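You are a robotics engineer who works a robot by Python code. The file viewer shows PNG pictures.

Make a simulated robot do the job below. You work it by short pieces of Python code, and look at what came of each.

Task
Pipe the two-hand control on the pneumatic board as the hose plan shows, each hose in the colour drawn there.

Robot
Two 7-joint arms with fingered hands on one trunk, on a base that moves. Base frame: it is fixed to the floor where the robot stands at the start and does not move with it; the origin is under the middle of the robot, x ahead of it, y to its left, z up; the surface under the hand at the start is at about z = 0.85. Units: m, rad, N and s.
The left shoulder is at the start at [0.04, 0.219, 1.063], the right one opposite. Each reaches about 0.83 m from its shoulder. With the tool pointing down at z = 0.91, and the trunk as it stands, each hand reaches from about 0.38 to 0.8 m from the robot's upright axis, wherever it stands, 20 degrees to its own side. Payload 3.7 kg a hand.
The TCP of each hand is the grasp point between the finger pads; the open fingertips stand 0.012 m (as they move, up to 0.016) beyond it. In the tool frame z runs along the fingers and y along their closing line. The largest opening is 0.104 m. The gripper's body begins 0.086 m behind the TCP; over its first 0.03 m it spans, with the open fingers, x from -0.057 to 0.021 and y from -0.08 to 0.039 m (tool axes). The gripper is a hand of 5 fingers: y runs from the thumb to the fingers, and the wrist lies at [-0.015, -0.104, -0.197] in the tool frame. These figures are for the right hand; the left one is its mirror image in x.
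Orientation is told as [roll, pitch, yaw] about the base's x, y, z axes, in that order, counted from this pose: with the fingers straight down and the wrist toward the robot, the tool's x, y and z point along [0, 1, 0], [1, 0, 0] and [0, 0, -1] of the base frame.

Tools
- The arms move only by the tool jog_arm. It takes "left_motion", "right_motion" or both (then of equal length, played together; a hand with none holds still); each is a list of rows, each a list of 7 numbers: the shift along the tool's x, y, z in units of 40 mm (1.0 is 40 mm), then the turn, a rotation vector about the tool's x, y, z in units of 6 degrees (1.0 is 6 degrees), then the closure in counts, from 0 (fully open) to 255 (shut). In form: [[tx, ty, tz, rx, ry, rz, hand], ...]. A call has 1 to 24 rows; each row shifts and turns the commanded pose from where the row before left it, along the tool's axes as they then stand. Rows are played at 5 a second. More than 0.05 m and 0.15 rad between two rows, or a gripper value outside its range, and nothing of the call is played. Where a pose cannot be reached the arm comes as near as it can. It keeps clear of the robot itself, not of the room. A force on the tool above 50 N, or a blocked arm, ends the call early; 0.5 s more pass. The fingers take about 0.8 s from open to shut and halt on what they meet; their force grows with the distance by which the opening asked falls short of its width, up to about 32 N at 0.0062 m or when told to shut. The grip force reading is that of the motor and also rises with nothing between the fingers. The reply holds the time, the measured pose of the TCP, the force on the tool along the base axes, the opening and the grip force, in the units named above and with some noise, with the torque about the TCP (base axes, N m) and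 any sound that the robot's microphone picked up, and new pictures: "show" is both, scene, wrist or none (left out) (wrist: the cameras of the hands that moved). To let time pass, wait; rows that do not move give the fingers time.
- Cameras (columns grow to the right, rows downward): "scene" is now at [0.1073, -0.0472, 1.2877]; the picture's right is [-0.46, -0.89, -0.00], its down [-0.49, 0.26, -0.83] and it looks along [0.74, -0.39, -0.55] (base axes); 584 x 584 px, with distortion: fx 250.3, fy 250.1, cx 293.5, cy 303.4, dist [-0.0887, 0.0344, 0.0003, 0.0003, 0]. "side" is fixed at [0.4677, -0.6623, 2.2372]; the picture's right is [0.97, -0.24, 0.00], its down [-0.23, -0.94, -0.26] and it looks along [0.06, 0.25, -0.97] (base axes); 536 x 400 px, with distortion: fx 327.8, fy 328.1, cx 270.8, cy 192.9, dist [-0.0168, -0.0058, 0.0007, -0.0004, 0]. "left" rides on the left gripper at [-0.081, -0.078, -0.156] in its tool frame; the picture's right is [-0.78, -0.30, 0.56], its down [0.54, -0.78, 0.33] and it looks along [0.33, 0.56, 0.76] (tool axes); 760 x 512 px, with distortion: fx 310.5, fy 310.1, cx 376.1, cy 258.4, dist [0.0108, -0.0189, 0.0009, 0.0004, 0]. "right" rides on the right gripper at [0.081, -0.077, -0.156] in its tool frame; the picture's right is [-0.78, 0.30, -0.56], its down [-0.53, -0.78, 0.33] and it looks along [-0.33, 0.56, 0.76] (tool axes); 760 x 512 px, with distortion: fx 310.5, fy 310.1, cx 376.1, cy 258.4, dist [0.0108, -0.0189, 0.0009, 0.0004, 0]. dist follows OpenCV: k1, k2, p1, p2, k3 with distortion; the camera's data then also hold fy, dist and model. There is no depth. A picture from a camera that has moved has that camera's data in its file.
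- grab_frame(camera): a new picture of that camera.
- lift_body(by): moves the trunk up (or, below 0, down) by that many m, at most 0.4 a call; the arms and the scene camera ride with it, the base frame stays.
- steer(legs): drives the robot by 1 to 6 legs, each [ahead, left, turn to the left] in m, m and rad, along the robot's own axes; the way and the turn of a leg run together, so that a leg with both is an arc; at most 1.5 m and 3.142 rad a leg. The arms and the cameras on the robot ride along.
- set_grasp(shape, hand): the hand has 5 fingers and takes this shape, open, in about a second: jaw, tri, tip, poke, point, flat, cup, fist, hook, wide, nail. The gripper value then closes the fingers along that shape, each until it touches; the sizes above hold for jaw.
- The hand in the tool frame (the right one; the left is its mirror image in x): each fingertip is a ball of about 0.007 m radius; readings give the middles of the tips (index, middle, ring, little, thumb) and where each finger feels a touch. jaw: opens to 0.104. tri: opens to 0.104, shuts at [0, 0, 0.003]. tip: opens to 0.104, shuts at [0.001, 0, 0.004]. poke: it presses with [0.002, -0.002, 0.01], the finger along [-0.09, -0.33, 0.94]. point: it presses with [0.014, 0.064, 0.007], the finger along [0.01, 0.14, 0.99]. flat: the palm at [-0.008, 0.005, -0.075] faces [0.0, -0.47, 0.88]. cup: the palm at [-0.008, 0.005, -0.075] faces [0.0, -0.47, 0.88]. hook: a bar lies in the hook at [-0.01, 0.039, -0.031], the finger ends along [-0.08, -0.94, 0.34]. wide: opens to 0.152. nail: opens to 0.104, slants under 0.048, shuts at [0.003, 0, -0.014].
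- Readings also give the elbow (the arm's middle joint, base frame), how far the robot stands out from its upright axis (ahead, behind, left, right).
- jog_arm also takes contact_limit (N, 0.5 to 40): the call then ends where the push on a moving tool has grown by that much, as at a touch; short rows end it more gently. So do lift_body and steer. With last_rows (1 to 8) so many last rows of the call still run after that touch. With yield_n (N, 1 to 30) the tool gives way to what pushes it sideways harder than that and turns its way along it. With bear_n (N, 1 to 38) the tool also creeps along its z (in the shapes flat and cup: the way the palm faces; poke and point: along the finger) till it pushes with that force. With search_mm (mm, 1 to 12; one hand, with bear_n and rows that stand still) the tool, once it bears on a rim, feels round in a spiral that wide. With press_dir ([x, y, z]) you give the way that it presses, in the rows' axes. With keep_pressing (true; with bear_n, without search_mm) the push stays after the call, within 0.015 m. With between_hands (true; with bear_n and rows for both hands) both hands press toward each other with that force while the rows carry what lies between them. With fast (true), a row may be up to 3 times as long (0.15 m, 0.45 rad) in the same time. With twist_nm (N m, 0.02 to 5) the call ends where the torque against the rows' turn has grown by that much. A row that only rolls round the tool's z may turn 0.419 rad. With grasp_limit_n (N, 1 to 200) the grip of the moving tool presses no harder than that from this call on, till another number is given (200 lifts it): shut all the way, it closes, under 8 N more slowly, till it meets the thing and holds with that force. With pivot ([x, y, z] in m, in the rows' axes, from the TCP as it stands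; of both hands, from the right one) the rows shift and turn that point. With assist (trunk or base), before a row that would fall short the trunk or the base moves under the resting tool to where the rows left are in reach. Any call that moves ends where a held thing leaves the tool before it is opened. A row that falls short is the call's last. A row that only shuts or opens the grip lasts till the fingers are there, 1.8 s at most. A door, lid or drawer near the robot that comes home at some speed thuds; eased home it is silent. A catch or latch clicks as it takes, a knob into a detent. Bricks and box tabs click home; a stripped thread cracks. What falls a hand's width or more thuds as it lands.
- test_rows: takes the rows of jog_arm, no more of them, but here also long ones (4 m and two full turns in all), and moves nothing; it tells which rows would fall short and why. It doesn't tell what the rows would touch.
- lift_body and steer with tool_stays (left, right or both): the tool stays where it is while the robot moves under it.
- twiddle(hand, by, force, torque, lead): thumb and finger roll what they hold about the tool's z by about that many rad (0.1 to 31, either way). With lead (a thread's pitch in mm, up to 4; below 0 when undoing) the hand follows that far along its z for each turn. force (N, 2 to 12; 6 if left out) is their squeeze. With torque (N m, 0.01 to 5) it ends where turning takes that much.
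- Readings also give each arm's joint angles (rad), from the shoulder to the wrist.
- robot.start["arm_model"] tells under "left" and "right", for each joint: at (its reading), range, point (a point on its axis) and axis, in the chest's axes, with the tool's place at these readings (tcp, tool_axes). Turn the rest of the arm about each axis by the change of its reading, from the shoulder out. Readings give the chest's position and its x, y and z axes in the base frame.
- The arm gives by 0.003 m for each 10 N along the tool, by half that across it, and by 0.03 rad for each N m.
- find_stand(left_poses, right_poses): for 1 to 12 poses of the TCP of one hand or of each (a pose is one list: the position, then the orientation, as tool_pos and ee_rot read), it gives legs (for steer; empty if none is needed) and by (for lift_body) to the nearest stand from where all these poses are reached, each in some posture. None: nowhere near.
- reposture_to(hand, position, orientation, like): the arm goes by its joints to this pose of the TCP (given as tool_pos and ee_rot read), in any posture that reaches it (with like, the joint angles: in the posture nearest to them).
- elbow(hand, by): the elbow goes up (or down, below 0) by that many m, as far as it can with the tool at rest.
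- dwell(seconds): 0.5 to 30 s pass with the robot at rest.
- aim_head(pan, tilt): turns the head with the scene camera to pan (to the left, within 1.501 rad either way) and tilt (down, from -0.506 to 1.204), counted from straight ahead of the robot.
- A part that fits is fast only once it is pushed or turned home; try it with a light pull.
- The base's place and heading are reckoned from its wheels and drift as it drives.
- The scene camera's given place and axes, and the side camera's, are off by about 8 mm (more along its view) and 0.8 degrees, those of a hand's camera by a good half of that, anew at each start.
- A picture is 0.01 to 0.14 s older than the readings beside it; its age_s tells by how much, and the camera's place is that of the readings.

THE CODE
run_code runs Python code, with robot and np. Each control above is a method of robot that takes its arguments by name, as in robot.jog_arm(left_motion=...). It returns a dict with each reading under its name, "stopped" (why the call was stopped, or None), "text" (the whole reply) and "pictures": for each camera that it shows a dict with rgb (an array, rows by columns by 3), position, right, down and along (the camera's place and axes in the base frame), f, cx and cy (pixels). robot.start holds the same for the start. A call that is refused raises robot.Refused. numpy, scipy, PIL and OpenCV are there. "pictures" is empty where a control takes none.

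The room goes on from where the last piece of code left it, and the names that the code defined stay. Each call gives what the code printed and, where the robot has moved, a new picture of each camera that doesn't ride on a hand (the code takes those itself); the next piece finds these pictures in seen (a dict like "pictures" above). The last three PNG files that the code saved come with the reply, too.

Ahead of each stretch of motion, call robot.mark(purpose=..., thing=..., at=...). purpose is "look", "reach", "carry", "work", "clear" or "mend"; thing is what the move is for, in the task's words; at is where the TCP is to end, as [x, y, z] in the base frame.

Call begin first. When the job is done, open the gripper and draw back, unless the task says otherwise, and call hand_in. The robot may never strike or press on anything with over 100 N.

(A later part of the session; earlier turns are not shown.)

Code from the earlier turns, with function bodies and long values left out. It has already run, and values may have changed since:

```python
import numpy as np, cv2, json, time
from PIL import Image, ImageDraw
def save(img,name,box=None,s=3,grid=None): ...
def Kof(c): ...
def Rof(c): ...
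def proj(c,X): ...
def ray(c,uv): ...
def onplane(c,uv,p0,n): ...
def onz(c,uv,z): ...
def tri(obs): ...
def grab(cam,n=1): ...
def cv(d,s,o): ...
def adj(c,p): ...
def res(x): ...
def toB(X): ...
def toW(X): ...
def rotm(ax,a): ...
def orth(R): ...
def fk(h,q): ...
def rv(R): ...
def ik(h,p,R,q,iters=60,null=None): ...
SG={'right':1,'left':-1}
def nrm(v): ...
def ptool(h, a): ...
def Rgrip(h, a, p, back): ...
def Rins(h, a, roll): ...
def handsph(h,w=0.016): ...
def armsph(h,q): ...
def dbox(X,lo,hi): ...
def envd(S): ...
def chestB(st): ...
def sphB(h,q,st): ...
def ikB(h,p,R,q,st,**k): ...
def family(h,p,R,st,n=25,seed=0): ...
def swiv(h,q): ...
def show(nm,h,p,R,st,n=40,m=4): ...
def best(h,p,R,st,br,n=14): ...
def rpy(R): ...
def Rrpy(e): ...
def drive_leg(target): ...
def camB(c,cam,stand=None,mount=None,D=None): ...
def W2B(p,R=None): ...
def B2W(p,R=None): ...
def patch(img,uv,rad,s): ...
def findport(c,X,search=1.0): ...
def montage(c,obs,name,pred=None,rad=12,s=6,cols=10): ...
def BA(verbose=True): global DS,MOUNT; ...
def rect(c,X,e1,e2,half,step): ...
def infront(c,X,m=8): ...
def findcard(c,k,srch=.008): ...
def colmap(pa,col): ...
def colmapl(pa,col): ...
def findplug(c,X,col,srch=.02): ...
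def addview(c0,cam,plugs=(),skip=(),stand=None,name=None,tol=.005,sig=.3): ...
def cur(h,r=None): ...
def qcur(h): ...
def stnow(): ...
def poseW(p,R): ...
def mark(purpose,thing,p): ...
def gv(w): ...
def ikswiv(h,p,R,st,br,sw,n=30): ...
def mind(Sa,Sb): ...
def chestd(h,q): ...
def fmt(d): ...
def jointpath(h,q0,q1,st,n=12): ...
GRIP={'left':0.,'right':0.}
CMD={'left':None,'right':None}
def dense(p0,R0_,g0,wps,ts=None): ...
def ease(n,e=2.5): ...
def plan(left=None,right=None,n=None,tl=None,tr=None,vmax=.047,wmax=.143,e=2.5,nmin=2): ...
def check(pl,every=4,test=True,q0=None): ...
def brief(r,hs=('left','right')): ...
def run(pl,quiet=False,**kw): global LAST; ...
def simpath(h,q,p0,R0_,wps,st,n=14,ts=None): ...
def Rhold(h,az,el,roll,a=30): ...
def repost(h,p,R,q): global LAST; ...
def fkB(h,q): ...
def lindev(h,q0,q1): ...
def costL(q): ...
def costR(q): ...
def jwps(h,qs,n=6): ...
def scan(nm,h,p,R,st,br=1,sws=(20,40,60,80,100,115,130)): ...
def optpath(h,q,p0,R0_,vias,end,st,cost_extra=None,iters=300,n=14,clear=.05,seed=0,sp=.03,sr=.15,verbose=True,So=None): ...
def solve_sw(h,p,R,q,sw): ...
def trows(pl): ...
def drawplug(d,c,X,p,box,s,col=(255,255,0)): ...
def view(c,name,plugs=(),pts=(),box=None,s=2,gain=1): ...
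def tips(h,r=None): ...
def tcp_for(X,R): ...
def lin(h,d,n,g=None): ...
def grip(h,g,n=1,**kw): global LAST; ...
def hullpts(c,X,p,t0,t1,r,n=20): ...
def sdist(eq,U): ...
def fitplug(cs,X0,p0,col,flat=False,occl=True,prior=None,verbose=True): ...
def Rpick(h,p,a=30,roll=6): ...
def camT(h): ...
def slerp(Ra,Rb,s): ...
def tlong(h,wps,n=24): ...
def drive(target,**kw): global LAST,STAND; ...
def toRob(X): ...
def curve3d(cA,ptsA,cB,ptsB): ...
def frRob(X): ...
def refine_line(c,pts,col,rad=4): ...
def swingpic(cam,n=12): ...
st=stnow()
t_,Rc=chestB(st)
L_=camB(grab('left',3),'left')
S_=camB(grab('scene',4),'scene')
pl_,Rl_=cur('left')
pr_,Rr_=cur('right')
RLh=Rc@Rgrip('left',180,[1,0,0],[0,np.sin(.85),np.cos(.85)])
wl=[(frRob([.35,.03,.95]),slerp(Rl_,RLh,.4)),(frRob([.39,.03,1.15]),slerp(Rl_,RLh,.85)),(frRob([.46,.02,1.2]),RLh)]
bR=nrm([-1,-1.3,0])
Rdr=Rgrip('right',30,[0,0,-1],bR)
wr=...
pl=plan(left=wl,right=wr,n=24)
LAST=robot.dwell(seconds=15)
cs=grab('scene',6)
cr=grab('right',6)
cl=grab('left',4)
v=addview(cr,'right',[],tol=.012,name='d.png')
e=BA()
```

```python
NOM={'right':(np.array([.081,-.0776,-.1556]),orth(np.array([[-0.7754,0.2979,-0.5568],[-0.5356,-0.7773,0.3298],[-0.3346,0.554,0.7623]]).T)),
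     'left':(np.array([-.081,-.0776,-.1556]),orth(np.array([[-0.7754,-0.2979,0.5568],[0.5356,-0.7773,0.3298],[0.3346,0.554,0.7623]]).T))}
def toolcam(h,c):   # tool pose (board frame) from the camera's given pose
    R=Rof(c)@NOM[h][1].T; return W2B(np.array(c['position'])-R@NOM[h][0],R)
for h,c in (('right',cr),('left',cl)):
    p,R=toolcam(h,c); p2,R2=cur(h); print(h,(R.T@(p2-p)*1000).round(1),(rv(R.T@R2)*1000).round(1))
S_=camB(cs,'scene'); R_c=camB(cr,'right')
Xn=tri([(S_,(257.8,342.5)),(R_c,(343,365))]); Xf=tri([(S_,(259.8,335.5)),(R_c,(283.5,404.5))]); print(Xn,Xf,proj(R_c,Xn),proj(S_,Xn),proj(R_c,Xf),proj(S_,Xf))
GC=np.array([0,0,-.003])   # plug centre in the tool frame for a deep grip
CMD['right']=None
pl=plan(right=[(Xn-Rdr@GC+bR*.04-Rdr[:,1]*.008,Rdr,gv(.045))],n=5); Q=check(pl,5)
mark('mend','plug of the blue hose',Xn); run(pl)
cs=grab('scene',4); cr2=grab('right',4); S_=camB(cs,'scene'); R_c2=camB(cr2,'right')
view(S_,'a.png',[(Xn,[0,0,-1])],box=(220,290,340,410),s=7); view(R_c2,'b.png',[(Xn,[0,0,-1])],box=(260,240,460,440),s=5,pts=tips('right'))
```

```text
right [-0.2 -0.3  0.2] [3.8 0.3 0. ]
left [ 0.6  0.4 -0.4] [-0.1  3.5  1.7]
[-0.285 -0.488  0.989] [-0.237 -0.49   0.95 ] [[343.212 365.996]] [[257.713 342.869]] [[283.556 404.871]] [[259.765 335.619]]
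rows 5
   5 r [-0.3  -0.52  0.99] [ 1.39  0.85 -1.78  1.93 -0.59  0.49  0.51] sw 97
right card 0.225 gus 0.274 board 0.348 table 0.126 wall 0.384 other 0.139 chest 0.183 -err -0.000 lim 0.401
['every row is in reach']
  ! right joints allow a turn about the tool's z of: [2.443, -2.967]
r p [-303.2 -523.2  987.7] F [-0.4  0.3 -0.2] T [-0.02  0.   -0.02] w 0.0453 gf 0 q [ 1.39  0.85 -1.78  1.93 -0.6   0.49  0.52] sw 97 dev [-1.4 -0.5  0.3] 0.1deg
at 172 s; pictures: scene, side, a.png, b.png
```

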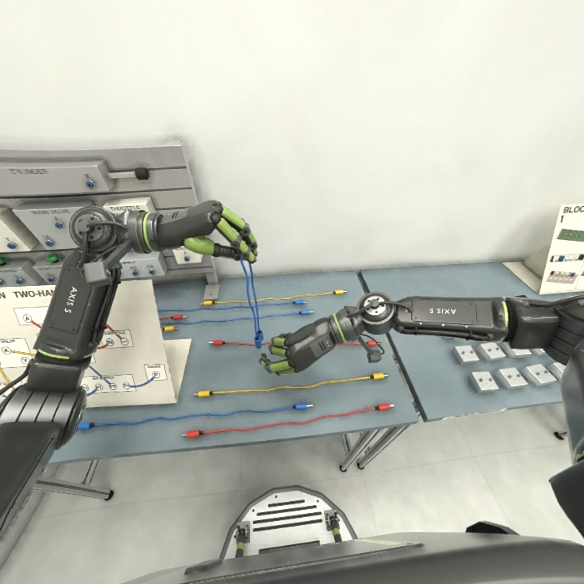

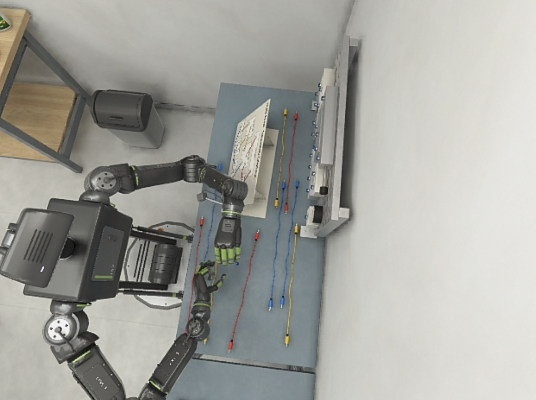

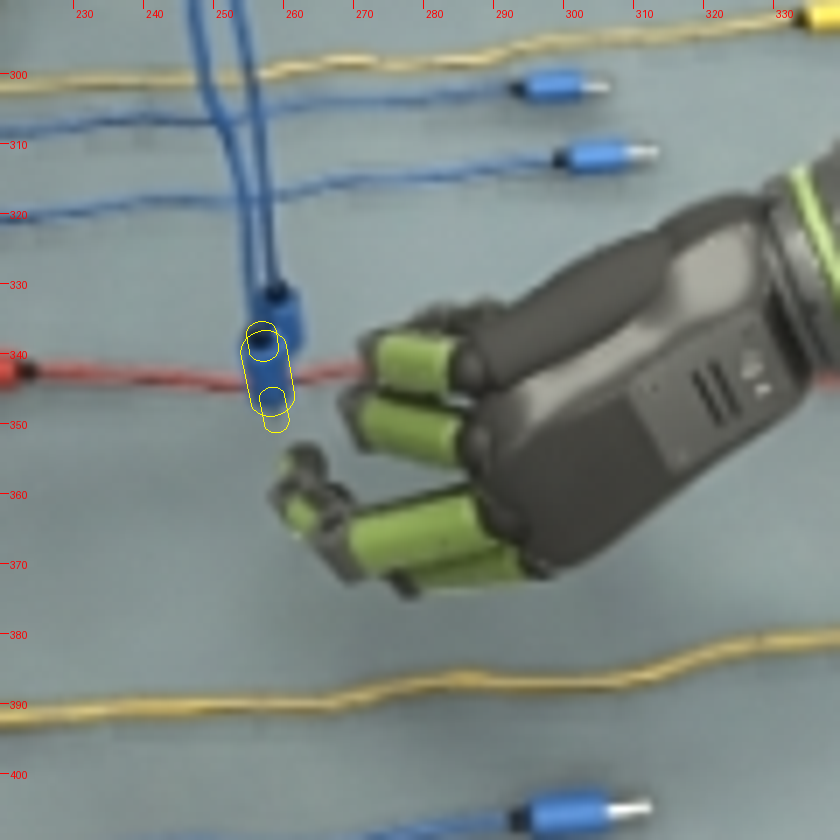

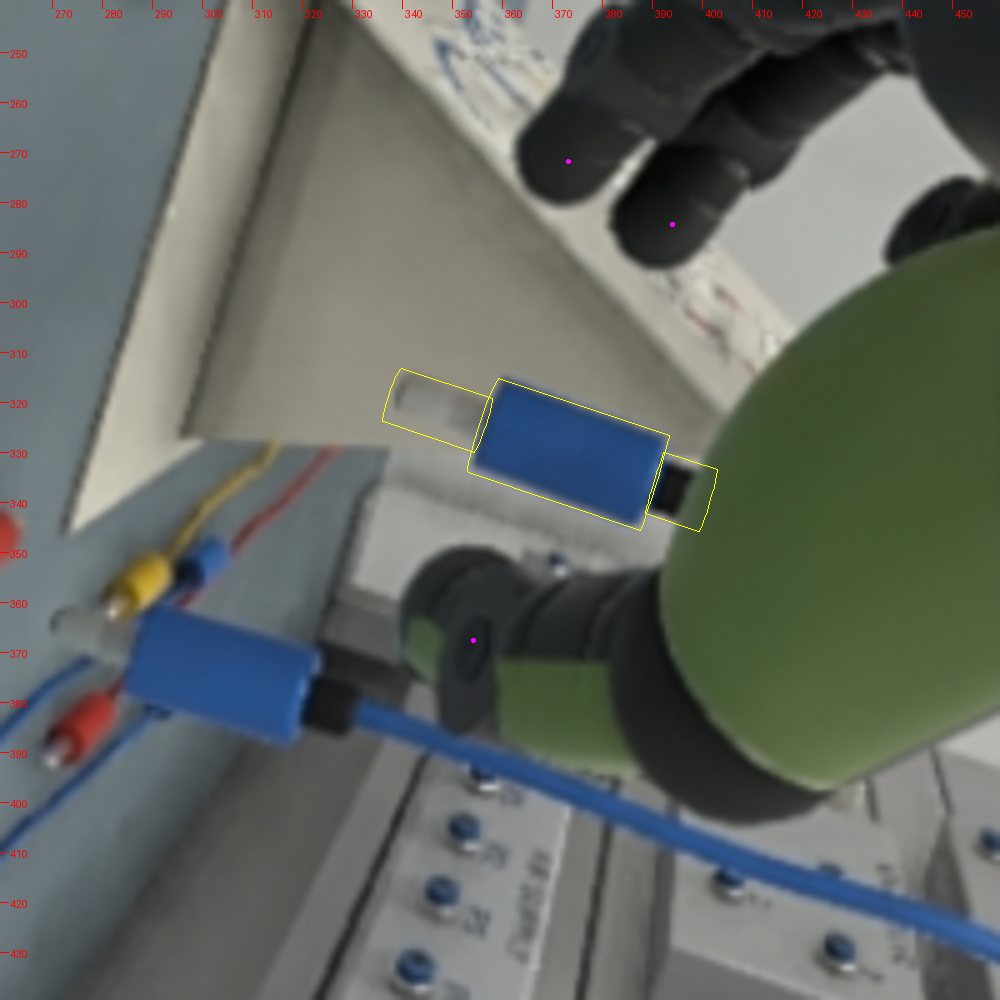

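```python
X,p=fitplug([R_c2],Xn,[0,0,-1],'b',occl=False,prior=lambda X,p:np.r_[(proj(S_,X)[0]-[257.8,342.7])*4,p[:2]*15])
def settool(h):
    c=grab(h); CMD[h]=toolcam(h,c); return c
settool('right')
Rg=Rgrip('right',30,p,bR); pg=X-Rg@GC
pl=plan(right=[(pg,Rg,gv(.036))],n=5); run(pl)
c1=settool('right')
grip('right',255,3,grasp_limit_n=7); print(LAST['right_fingertips'])
c2=grab('right',1); cs=grab('scene',2); cl=grab('left',2)
pt,Rt=toolcam('right',c2); pe=(pt+Rt@GC,Rt@ptool('right',30))
def side_by_side(ims,name): Image.fromarray(np.hstack([np.array(i) for i in ims])).save(name)
side_by_side([view(camB(c_,'right'),None,[pe],box=(310,240,450,380),s=5,gain=1.4) for c_ in (c1,c2)],'a.png')
side_by_side([view(camB(cs,'scene'),None,[pe],box=(230,310,300,380),s=9,gain=1.3),view(camB(cl,'left'),None,[pe],box=(550,302,760,512),s=3,gain=1.3)],'b.png')
```

```text
plug [-285.4 -487.8  989.5] [-0.027  0.013 -1.   ] rms 0.11
  ! right joints allow a turn about the tool's z of: [2.443, -3.142]
r p [-282.4 -484.4  989.3] F [-0.6 -0.1 -0.7] T [ 0.02  0.02 -0.02] w 0.0366 gf 0 q [ 1.4   0.71 -1.77  1.83 -0.58  0.47  0.56] sw 96 dev [1.5 1.4 1.4] 0.6deg
  ! right joints allow a turn about the tool's z of: [2.443, -3.142]
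r p [-282.4 -484.6  989.4] F [0.3 0.6 1.1] T [-0.04  0.02 -0.01] w 0.0076 gf 5 q [ 1.4   0.71 -1.77  1.83 -0.58  0.47  0.56] sw 96 dev [ 1.2 -1.6  1.4] 0.3deg
   tips [0.0093, 0.0074, 0.0043] [-0.0002, -0.0141, 0.0016] touch [[0.0091, 0.0018, 0.0033], [-0.0058, 0.002, -0.0029], None, None, [0.0016, -0.0089, 0.002]]
[[0.0093, 0.0074, 0.0043], [-0.0086, 0.0047, 0.0019], [-0.0246, -0.007, -0.0576], [-0.0353, -0.0082, -0.0639], [-0.0002, -0.0141, 0.0016]]
at 176 s; pictures: scene, side, a.png, b.png
```

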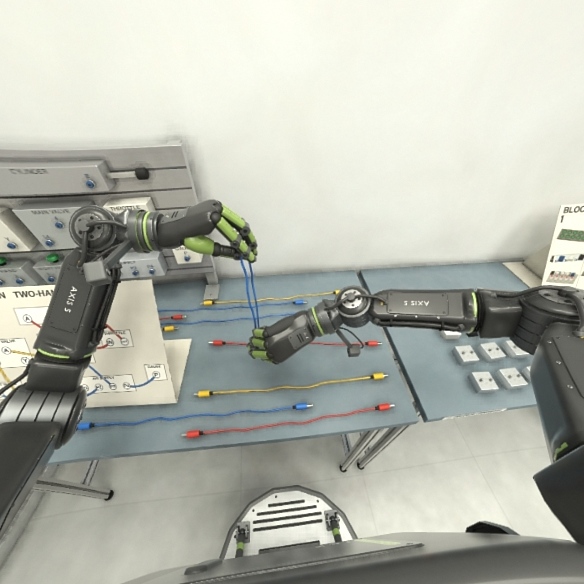

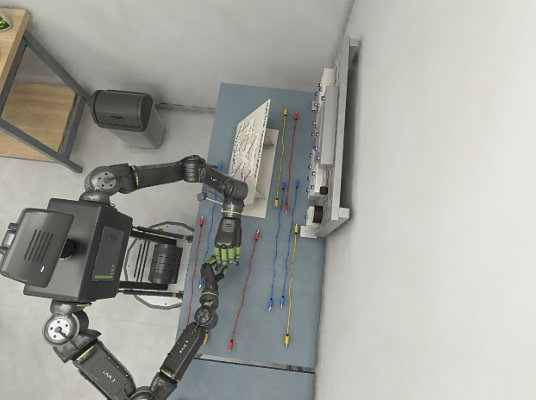

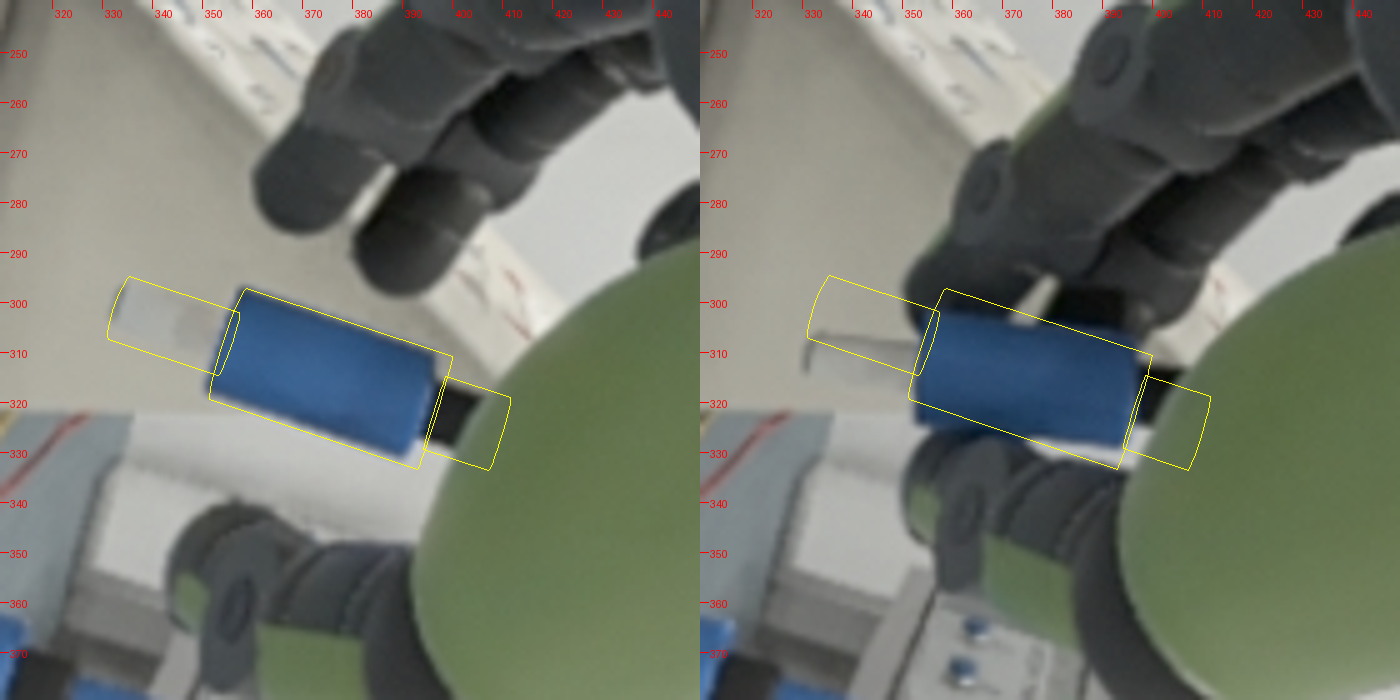

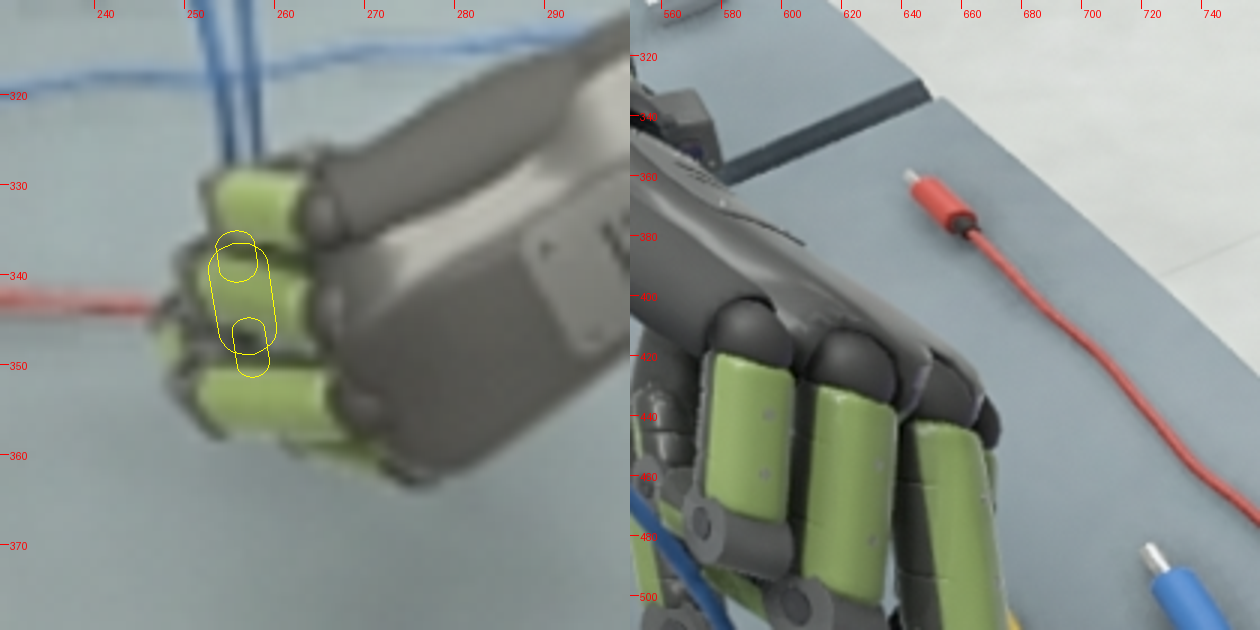

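```python
ims=[]
for lim in (15,25):
    grip('right',255,2,grasp_limit_n=lim)
    for k in range(2):
        LAST=robot.dwell(seconds=2.5); print(LAST['right_grip_width'],LAST['right_gripper_force'],np.array(LAST['right_fingertips'])[[0,1,4]].tolist(),LAST.get('right_touch'))
        ims.append(view(camB(grab('right'),'right'),None,[pe],box=(320,260,420,360),s=3.6,gain=1.4))
    if not LAST.get('right_touch') or LAST['right_grip_width']<.003: break
side_by_side(ims,'a.png')
```

```text
! right joints allow a turn about the tool's z of: [2.443, -3.142]
r p [-282.4 -484.6  989.3] F [-0.2 -0.3 -0.5] T [ 0.02 -0.02  0.02] w 0.0003 gf 3 q [ 1.4   0.71 -1.77  1.83 -0.58  0.47  0.56] sw 96 dev [ 1.2 -1.6  1.3] 0.3deg
   tips [0.0079, 0.0029, 0.0039] [0.0001, -0.0091, 0.0038] touch [[0.0094, 0.0028, -0.0166], None, None, None, [0.0016, -0.0099, -0.0175]]
0.0003 15.3 [[0.0087, 0.0012, 0.003], [-0.0082, -0.001, 0.0028], [-0.0002, -0.0067, 0.0019]] [[0.0078, 0.0027, -0.0166], None, None, None, [0.0037, -0.0086, -0.0178]]
0.0003 15.0 [[0.0087, 0.0012, 0.003], [-0.0082, -0.001, 0.0028], [-0.0002, -0.0067, 0.0019]] [[0.007, 0.003, -0.0179], None, None, None, [0.0041, -0.0086, -0.0191]]
at 183 s; pictures: scene, side, a.png
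```

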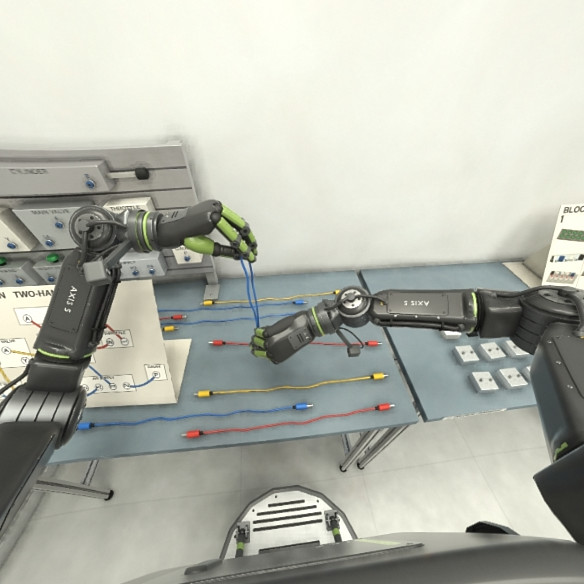

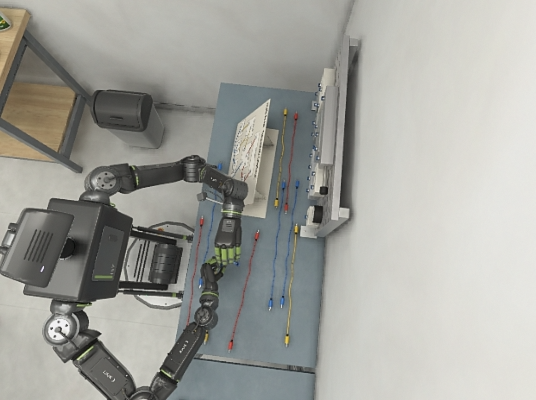

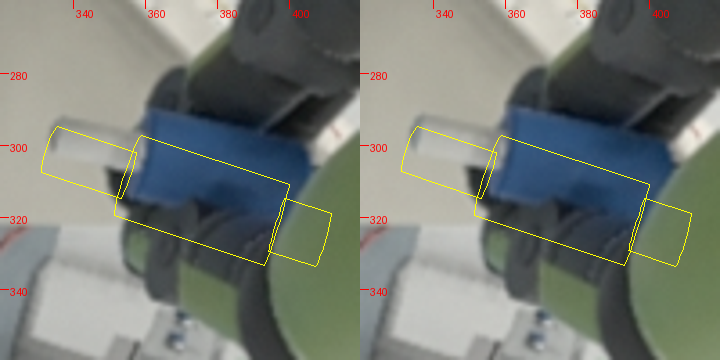

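```python
p_,R_=CMD['right']; mark('mend','plug of the blue hose',p_+bR*.035)
pl=plan(right=[(p_+bR*.002,R_,gv(.04)),(p_+bR*.04-R_[:,1]*.006,R_,gv(.05))],n=7,tr=[.5,1]); run(pl,quiet=True)
LAST=robot.set_grasp(shape='tip',hand='right'); GRIP['right']=0
LAST=robot.dwell(seconds=10); brief(LAST,['right'])
cs=grab('scene',4); cr2=grab('right',4); S_=camB(cs,'scene'); R_c2=camB(cr2,'right')
view(S_,'a.png',[(X,p)],box=(220,290,340,410),s=7); view(R_c2,'b.png',[(X,p)],box=(260,240,460,440),s=5,pts=tips('right'))
```

```text
r p [-302.3 -519.   989.2] F [0.7 1.  0.9] T [ 0.02 -0.    0.  ] w 0.0985 gf 0 q [ 1.38  0.84 -1.76  1.92 -0.59  0.5   0.53] sw 96 dev [ 1.  -0.6  1.4] 0.3deg
at 199 s; pictures: scene, side, a.png, b.png
```

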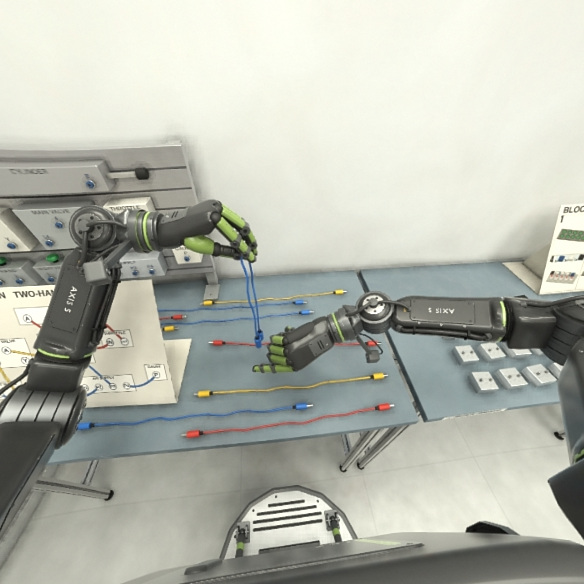

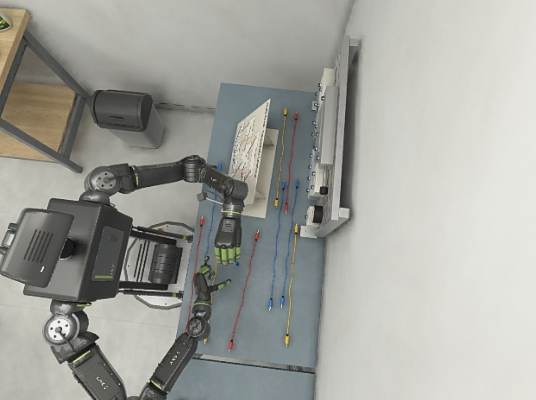

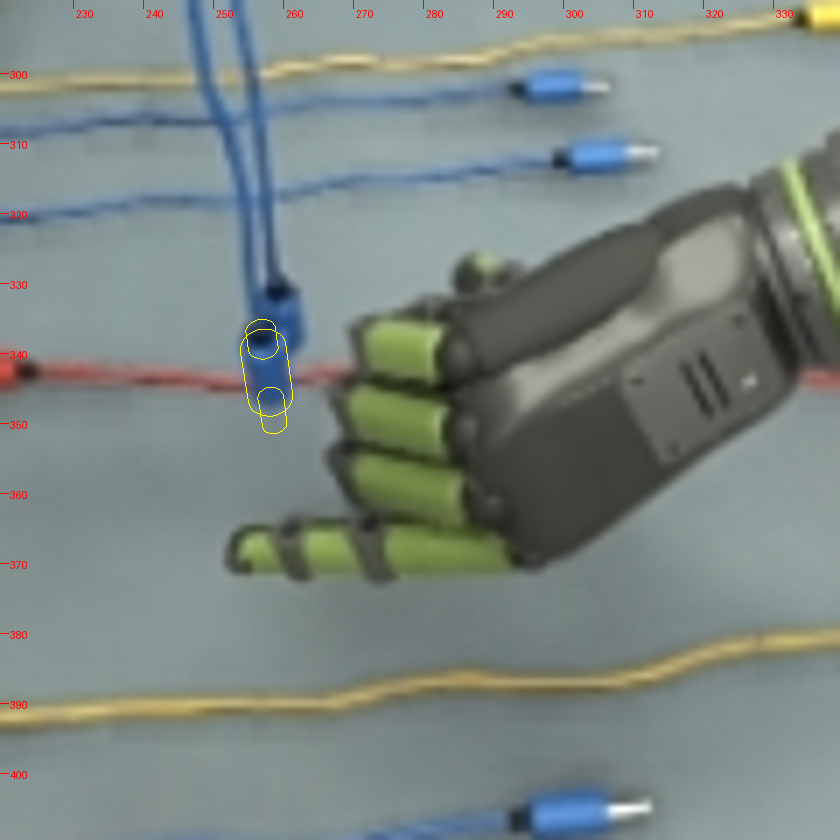

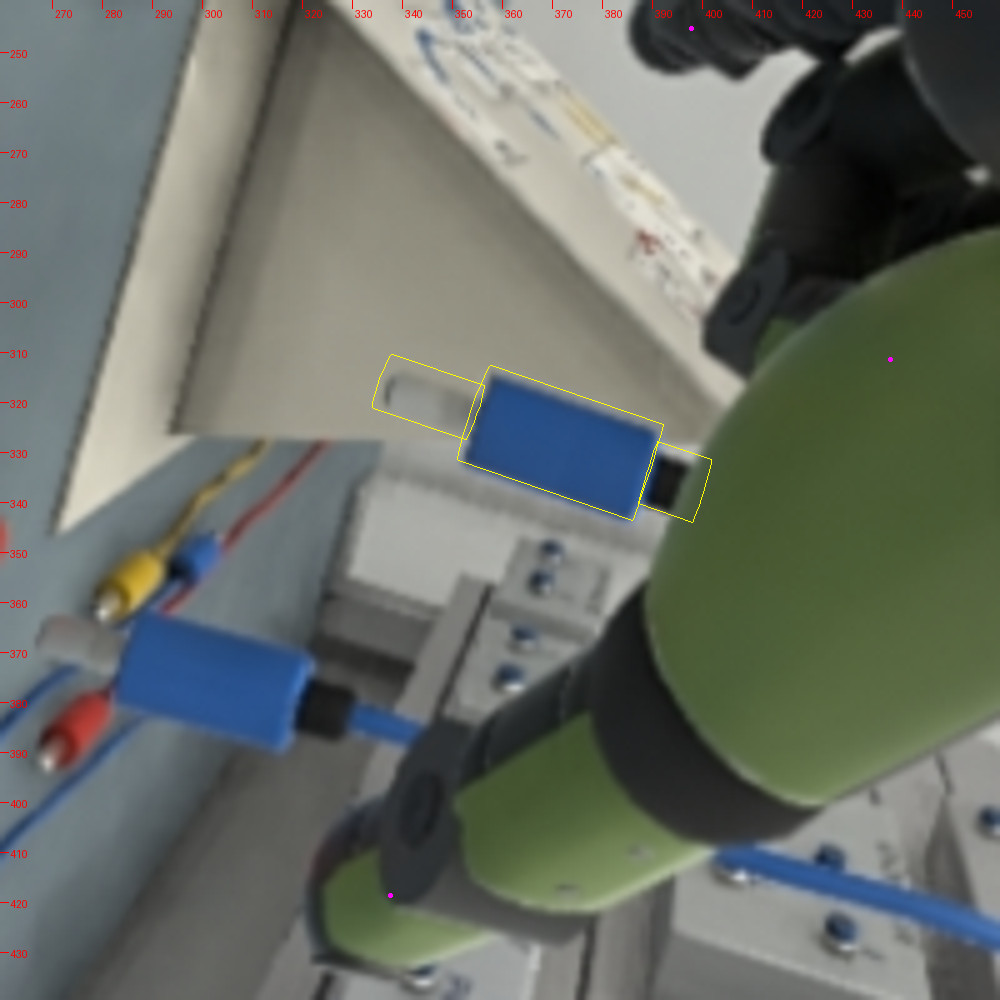

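```python
X,p=fitplug([R_c2],X,p,'b',occl=False,prior=lambda X,p:np.r_[(proj(S_,X)[0]-[257.7,342.6])*4,p[:2]*15])
GC=np.array([0,0,.002]); settool('right')
Rg=Rgrip('right',30,p,bR); pg=X-Rg@GC
mark('mend','plug of the blue hose',pg)
pl=plan(right=[(pg+bR*.025,Rg,gv(.04)),(pg,Rg,gv(.028))],n=8,tr=[.55,1]); run(pl)
c1=settool('right')
grip('right',255,3,grasp_limit_n=6)
def hs(h,r=None):
    r=r or LAST; t=r.get(h+'_touch'); f=np.array(r[h+'_fingertips'])*1000
    return 'w %.1f gf %.1f idx %s th %s touch %s'%(r[h+'_grip_width']*1000,r[h+'_gripper_force'],f[0].round(1),f[4].round(1),None if not t else [None if x is None else (np.array(x)*1000).round(1).tolist() for x in t])
cc=[c1,grab('right')]
for k in range(2):
    LAST=robot.dwell(seconds=3); print(hs('right')); cc.append(grab('right'))
pt,Rt=toolcam('right',cc[1]); pe=(pt+Rt@GC,Rt@ptool('right',30))
side_by_side([view(camB(c_,'right'),None,[pe],box=(320,260,420,360),s=3.6,gain=1.4) for c_ in cc],'a.png')
```

```text
plug [-284.6 -487.8  990.1] [-0.043 -0.03  -0.999] rms 0.11
  ! right joints allow a turn about the tool's z of: [2.618, -3.142]
r p [-285.7 -489.9  991. ] F [-0.7  0.6  0.3] T [ 0.02 -0.    0.01] w 0.0272 gf 0 q [ 1.44  0.72 -1.8   1.83 -0.59  0.49  0.62] sw 97 dev [-0.1 -0.8 -0.2] 0.5deg
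  ! right joints allow a turn about the tool's z of: [2.618, -3.142]
r p [-285.7 -490.2  991. ] F [ 0.2  0.1 -0.5] T [ 0.03  0.01 -0.02] w 0.0119 gf 6 q [ 1.44  0.72 -1.8   1.84 -0.59  0.49  0.62] sw 97 dev [1.8 0.6 1.9] 0.3deg
   tips [0.0017, 0.011, 0.0033] [-0.0001, -0.0129, 0.0023] touch [[0.0006, 0.0064, 0.0039], None, None, None, [-0.0011, -0.0071, 0.0042]]
w 11.9 gf 6.3 idx [ 1.7 11.   3.3] th [ -0.1 -12.9   2.3] touch [[-0.3, 6.4, 4.0], None, None, None, [-1.1, -7.6, 4.4]]
w 11.9 gf 6.6 idx [ 1.7 11.   3.3] th [ -0.1 -12.9   2.3] touch [[-0.3, 6.1, 4.4], None, None, None, [-1.1, -7.3, 4.3]]
at 208 s; pictures: scene, side, a.png
```

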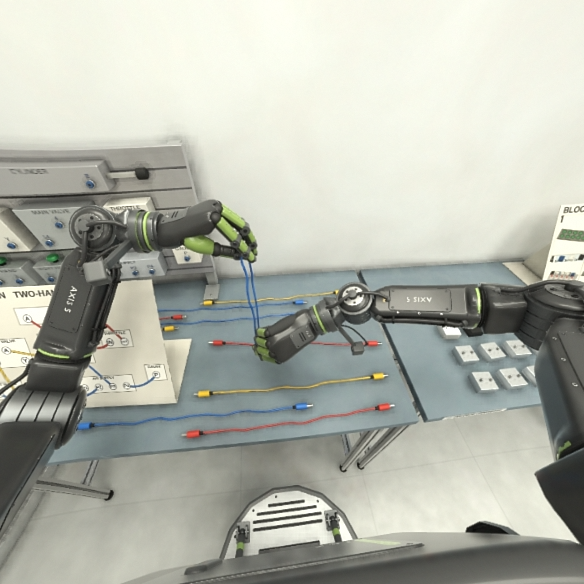

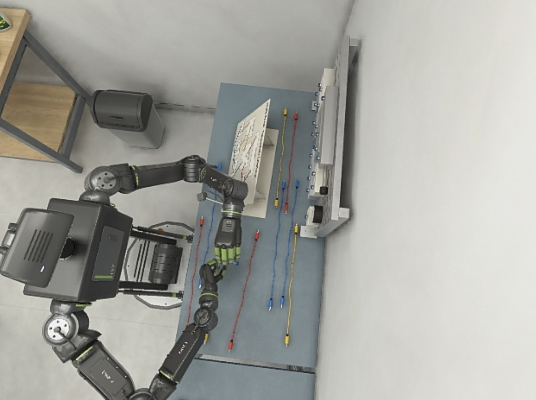

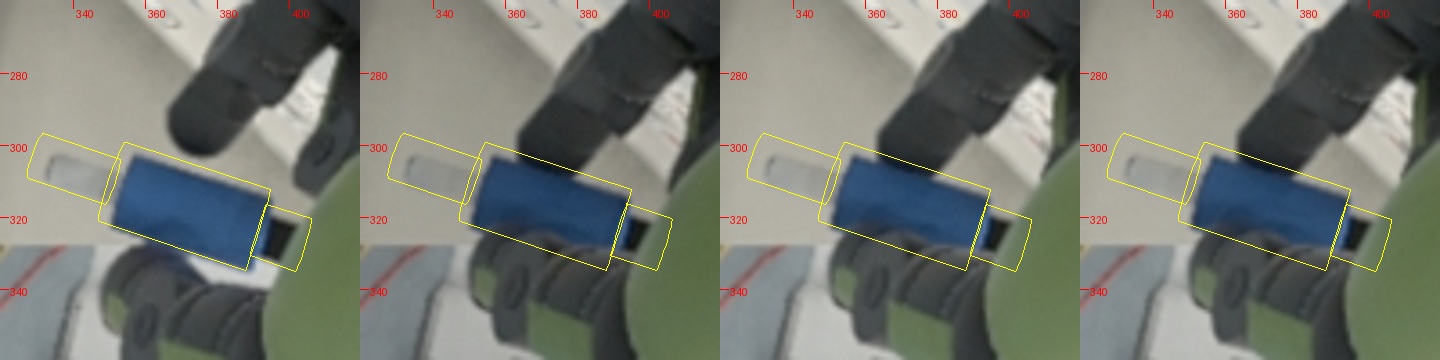

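```python
cb=camB(c1,'right'); print(findplug(cb,X,'b'),proj(cb,X))
view(cb,'a.png',[(X,p)],box=(310,250,430,370),s=7,gain=1.3)
print('target',pg*1000,'camera-derived',toolcam('right',c1)[0]*1000,'reading',cur('right')[0]*1000)
for c_ in cc: print(toolcam('right',c_)[0]*1000)
pf,Rf_=fkB('right',qcur('right')); st=stnow(); t_,Rc=chestB(st); print(fkB('right',qcur('right'))[0]*1000)
Xv=fitplug([cb],X,p,'b',occl=False,prior=lambda X_,p_:np.r_[(X_-X)@cb['along']*3000,(p_-p)*15])
```

```text
[373.09  319.093] [[373.917 320.05 ]]
target [-285.591 -489.136  991.155] camera-derived [-287.58  -490.735  989.065] reading [-285.773 -490.067  991.   ]
[-287.58  -490.735  989.065]
[-287.586 -490.96   988.975]
[-287.622 -490.867  989.075]
[-287.622 -490.867  989.075]
[-285.567 -488.556  991.281]
plug [-284.8 -487.6  989.8] [-0.04   0.006 -0.999] rms 0.16
at 208 s; pictures: a.png
```

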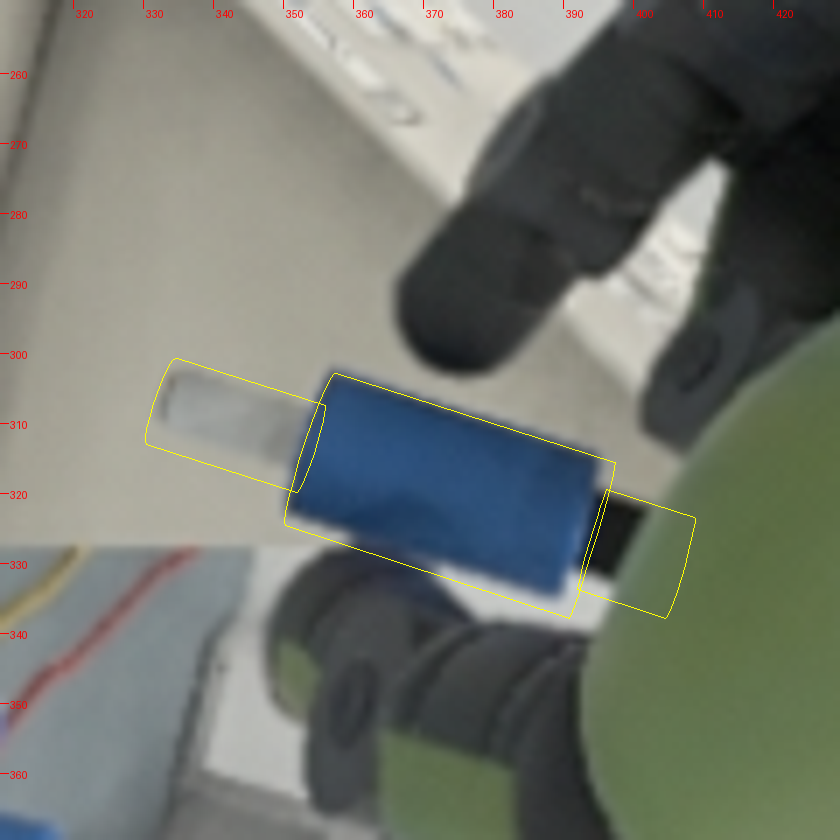

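```python
def plugoff(h,r=None,a=30):  # how far the plug's axis lies outside the line between the two tip middles (m), from the touch points
    r=r or LAST; t=r.get(h+'_touch'); f=np.array(r[h+'_fingertips']); dn=np.array([-SG[h]*np.sin(np.radians(a)),0,np.cos(np.radians(a))])
    if not t or t[0] is None or t[4] is None: return None
    return float(np.mean([(np.array(t[i])-f[i])@dn for i in (0,4)])*12/5.3)
print(plugoff('right'))
grip('right',gv(.024),2); LAST=robot.dwell(seconds=2)
p_,R_=CMD['right']; pl=lin('right',-bR*.0045+[0,0,.001],2); run(pl); c=grab('right'); print((toolcam('right',c)[0]-p_)*1000)
grip('right',255,3,grasp_limit_n=6); print(hs('right'),plugoff('right'))
cc=[c,grab('right')]
grip('right',255,2,grasp_limit_n=11)
for k in range(2):
    LAST=robot.dwell(seconds=3); print(hs('right'),plugoff('right')); cc.append(grab('right'))
pt,Rt=toolcam('right',cc[1]); pe=(pt+Rt@np.array([0,0,.003]),Rt@ptool('right',30))
side_by_side([view(camB(c_,'right'),None,[pe],box=(320,260,420,360),s=3.6,gain=1.4) for c_ in cc],'a.png')
```

```text
0.0047373721717718035
  ! right joints allow a turn about the tool's z of: [2.618, -3.142]
r p [-285.8 -490.1  991. ] F [0.3 0.8 0.4] T [0.01 0.01 0.01] w 0.0251 gf 0 q [ 1.44  0.72 -1.8   1.83 -0.59  0.49  0.62] sw 97 dev [1.8 0.7 1.9] 0.3deg
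   tips [0.0001, 0.0193, 0.0044] [0.0003, -0.0199, 0.0029] touch None
  ! right joints allow a turn about the tool's z of: [2.618, -3.316]
r p [-283.5 -486.8  992.1] F [-1.4 -0.2 -0.1] T [ 0.    0.02 -0.01] w 0.0251 gf 0 q [ 1.44  0.7  -1.79  1.83 -0.59  0.49  0.63] sw 97 dev [1.4 0.3 2. ] 0.2deg
[2.636 4.147 2.683]
  ! right joints allow a turn about the tool's z of: [2.618, -3.316]
r p [-283.8 -487.2  992. ] F [-0.4 -0.1  0.6] T [0. 0. 0.] w 0.0103 gf 6 q [ 1.44  0.71 -1.8   1.83 -0.59  0.49  0.63] sw 97 dev [1.1 0.  1.9] 0.2deg
   tips [0.001, 0.0106, 0.0038] [0.0, -0.0116, 0.0033] touch [[0.0021, 0.0054, 0.0017], None, None, None, [0.0012, -0.0057, 0.0016]]
w 10.3 gf 5.9 idx [ 1.  10.6  3.8] th [  0.  -11.6   3.3] touch [[2.1, 5.4, 1.7], None, None, None, [1.2, -5.7, 1.6]] -0.005027430038921737
  ! right joints allow a turn about the tool's z of: [2.618, -3.316]
r p [-283.8 -487.1  992. ] F [ 0.  -0.3 -0.1] T [-0.    0.01 -0.01] w 0.0104 gf 11 q [ 1.44  0.71 -1.8   1.83 -0.59  0.49  0.63] sw 97 dev [1.  0.1 1.9] 0.2deg
   tips [0.001, 0.0106, 0.0038] [-0.0007, -0.011, 0.003] touch [[0.0006, 0.0062, 0.0019], None, None, None, [0.0007, -0.0054, 0.0021]]
w 10.3 gf 11.1 idx [ 1.  10.6  3.8] th [ -0.7 -11.    3. ] touch [[1.2, 5.9, 1.4], None, None, None, [1.0, -6.0, 1.7]] -0.004702974332832933
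w 10.1 gf 11.0 idx [ 1.  10.6  3.8] th [ -0.7 -11.    3. ] touch [[0.8, 7.0, 1.7], None, None, None, [1.4, -5.9, 2.0]] -0.004114730662337842
at 222 s; pictures: scene, side, a.png
```

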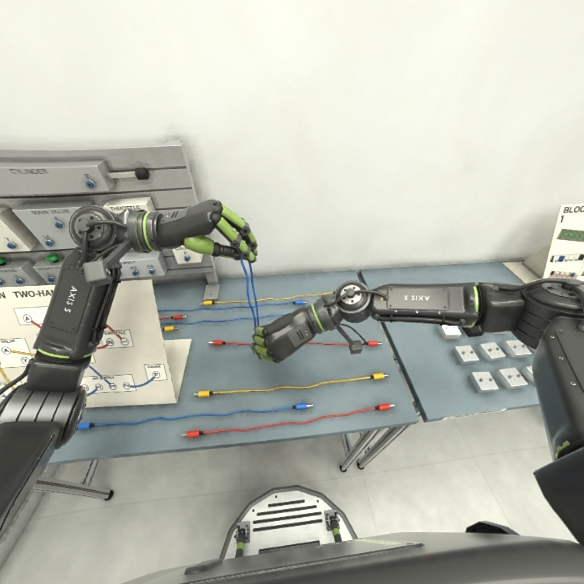

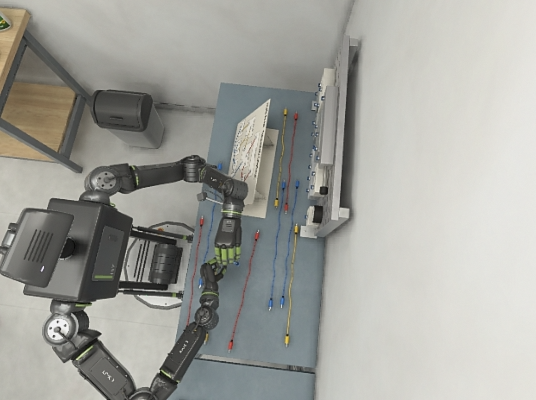

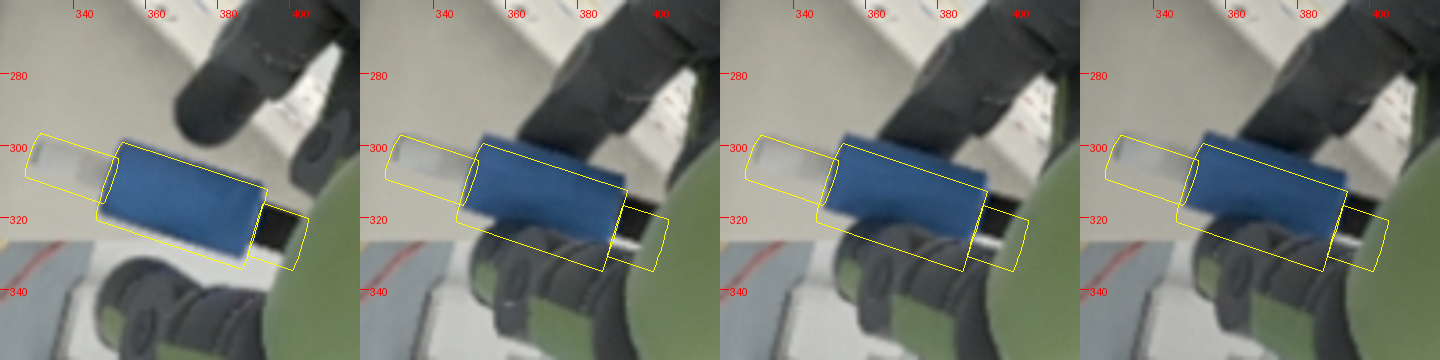

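```python
settool('right'); settool('left'); pr_,Rr_=CMD['right']; pl_,Rl_=CMD['left']
R1=Rhold('right',-20,-15,95); RH=Rhold('right',20,15,90); ph=RH@ptool('right',30)
Dg=np.array([-.27,-.50,.93]); pH=np.r_[Dg[:2],1.41]+.04*np.array([ph[0],ph[1],0])
plA=plan(left=[([-.30,-.45,1.14],Rl_),([-.335,-.43,1.06],Rl_)],right=[([-.235,-.52,1.06],R1)],n=14); Q=check(plA,7)
bL=nrm([-1,1.3,0]); Rdl=Rgrip('left',30,[0,0,-1],bL)
sv=(dict(CMD),dict(GRIP)); CMD['left']=(plA['left']['P'][-1],plA['left']['R'][-1]); CMD['right']=(plA['right']['P'][-1],plA['right']['R'][-1])
GRIP['left']=gv(.05)
plB=plan(left=[([-.35,-.39,1.07],Rl_),([-.37,-.40,1.01],slerp(Rl_,Rdl,.5)),(Dg+bL*.1,Rdl)],right=[([-.235,-.52,1.1],slerp(R1,RH,.1)),(pH-[0,0,.1],slerp(R1,RH,.9)),(pH,RH)],n=24,tl=[.25,.6,1],tr=[.25,.7,1]); check(plB,6,test=False,q0=Q)
CMD.update(sv[0]); GRIP.update(sv[1])
```

```text
rows 14
   7 l [-0.3  -0.45  1.14] [ 0.64  0.58 -0.3   1.86 -1.12  1.22  2.32] sw 37
   7 r [-0.26 -0.5   1.03] [ 1.96  0.58 -2.27  2.03 -1.07  0.13  0.8 ] sw 121
   14 l [-0.34 -0.43  1.06] [ 0.36  0.62 -0.23  1.91 -1.1   1.23  2.11] sw 40
   14 r [-0.24 -0.52  1.06] [ 1.79  0.7  -2.01  2.18 -2.45  0.58  1.47] sw 107
left card 0.049 gus 0.080 board 0.195 table 0.118 wall 0.302 other 0.053 chest 0.139 -err -0.000 lim 0.568
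right card 0.189 gus 0.239 board 0.296 table 0.132 wall 0.335 other 0.053 chest 0.145 -err -0.000 lim 0.129
['every row is in reach']
rows 24
   6 l [-0.35 -0.39  1.07] [ 0.29  0.7  -0.12  1.93 -1.    1.28  2.11] sw 42
   6 r [-0.24 -0.52  1.09] [ 1.91  0.71 -2.05  2.19 -2.33  0.51  1.38] sw 110
   12 l [-0.37 -0.4   1.03] [ 0.21  0.67 -0.1   2.   -1.1   1.38  1.7 ] sw 41
   12 r [-0.23 -0.5   1.21] [ 2.54  0.47 -2.54  2.08 -1.94 -0.13  1.  ] sw 140
   18 l [-0.36 -0.41  0.98] [ 0.15  0.61 -0.14  2.01 -1.3   1.44  1.17] sw 40
   18 r [-0.23 -0.49  1.34] [ 2.7   0.42 -2.54  1.79 -2.62 -0.54  1.54] sw 143
   24 l [-0.33 -0.42  0.93] [ 0.17  0.55 -0.22  1.91 -1.46  1.43  0.77] sw 38
   24 r [-0.23 -0.49  1.41] [ 2.78  0.37 -2.54  1.61 -2.68 -0.74  1.7 ] sw 145
left card 0.038 gus 0.021 board 0.274 table 0.069 wall 0.381 other 0.065 chest 0.138 -err -0.000 lim 0.485
right card 0.221 gus 0.277 board 0.275 table 0.170 wall 0.294 other 0.065 chest 0.124 -err -0.000 lim 0.021
at 222 s; pictures: scene, side
```

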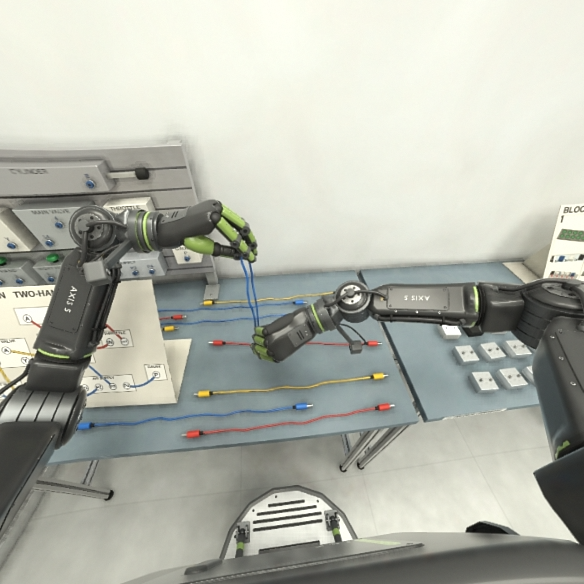

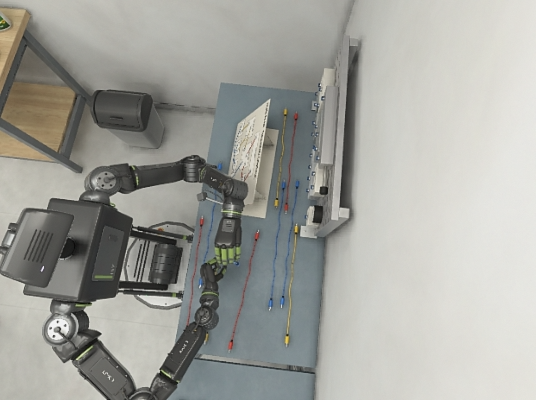

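```python
def seq(*specs,every=6):
    sv=(dict(CMD),dict(GRIP)); Q=None; out=[]
    for i,sp in enumerate(specs):
        pl=plan(**sp); Q=check(pl,every,test=(i==0),q0=Q); out.append(pl)
        for h in pl: CMD[h]=(pl[h]['P'][-1],pl[h]['R'][-1]); GRIP[h]=pl[h]['rows'][-1,6]
    CMD.update(sv[0]); GRIP.update(sv[1]); return out
R1=Rhold('right',5,-15,60); RH=Rhold('right',40,20,62); ph=RH@ptool('right',30)
Dg=np.array([-.27,-.54,.93]); pH=np.r_[Dg[:2],1.41]+.04*np.array([ph[0],ph[1],0])
plA,plB=seq(dict(left=[([-.30,-.45,1.15],Rl_),([-.345,-.44,1.07],Rl_)],right=[([-.225,-.53,1.05],R1)],n=15),
 dict(left=[([-.35,-.435,1.07],Rl_,gv(.05)),([-.37,-.39,1.08],Rl_),([-.38,-.42,1.0],slerp(Rl_,Rdl,.5)),(Dg+bL*.1,Rdl)],right=[([-.225,-.53,1.06],R1),(pH-[0,0,.1],slerp(R1,RH,.9)),(pH,RH)],n=24,tl=[.17,.35,.65,1],tr=[.2,.7,1]),every=5)
```

```text
rows 15
   5 l [-0.29 -0.46  1.17] [ 0.75  0.54 -0.33  1.81 -1.14  1.22  2.38] sw 35
   5 r [-0.27 -0.5   1.01] [ 1.61  0.65 -1.84  1.75 -0.79  0.74  0.45] sw 101
   10 l [-0.32 -0.44  1.12] [ 0.53  0.61 -0.27  1.92 -1.11  1.21  2.28] sw 38
   10 r [-0.24 -0.52  1.03] [ 1.79  0.57 -1.89  1.74 -1.07  0.93  0.18] sw 106
   15 l [-0.34 -0.44  1.07] [ 0.35  0.62 -0.23  1.97 -1.11  1.2   2.16] sw 40
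   15 r [-0.22 -0.53  1.05] [ 1.9   0.54 -1.95  1.79 -1.33  0.97 -0.03] sw 110
left card 0.062 gus 0.091 board 0.195 table 0.118 wall 0.302 other 0.078 chest 0.139 -err -0.000 lim 0.539
right card 0.189 gus 0.240 board 0.289 table 0.132 wall 0.276 other 0.078 chest 0.154 -err -0.000 lim 0.618
['every row is in reach']
rows 24
   5 l [-0.35 -0.43  1.07] [ 0.33  0.64 -0.21  1.99 -1.1   1.2   2.16] sw 40
   5 r [-0.22 -0.53  1.06] [ 1.92  0.54 -1.94  1.79 -1.31  0.99 -0.03] sw 110
   10 l [-0.37 -0.39  1.07] [ 0.23  0.72 -0.07  2.03 -1.    1.28  2.07] sw 43
   10 r [-0.23 -0.52  1.14] [ 2.    0.64 -1.83  1.86 -1.29  0.98 -0.25] sw 105
   15 l [-0.38 -0.42  1.  ] [ 0.15  0.62 -0.14  2.06 -1.21  1.37  1.52] sw 40
   15 r [-0.24 -0.52  1.28] [ 2.07  0.71 -1.6   1.77 -1.13  1.03 -0.68] sw 95
   20 l [-0.36 -0.44  0.95] [ 0.15  0.55 -0.24  2.02 -1.43  1.39  1.07] sw 37
   20 r [-0.24 -0.52  1.37] [ 2.13  0.66 -1.49  1.58 -1.01  1.14 -0.87] sw 90
   24 l [-0.33 -0.46  0.93] [ 0.2   0.49 -0.32  1.93 -1.54  1.37  0.83] sw 35
   24 r [-0.24 -0.52  1.41] [ 2.18  0.61 -1.45  1.46 -0.96  1.23 -0.9 ] sw 88
left card 0.036 gus 0.028 board 0.282 table 0.069 wall 0.389 other 0.100 chest 0.127 -err -0.000 lim 0.445
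right card 0.227 gus 0.295 board 0.289 table 0.176 wall 0.275 other 0.100 chest 0.154 -err -0.000 lim 0.618
at 222 s; pictures: scene, side
```

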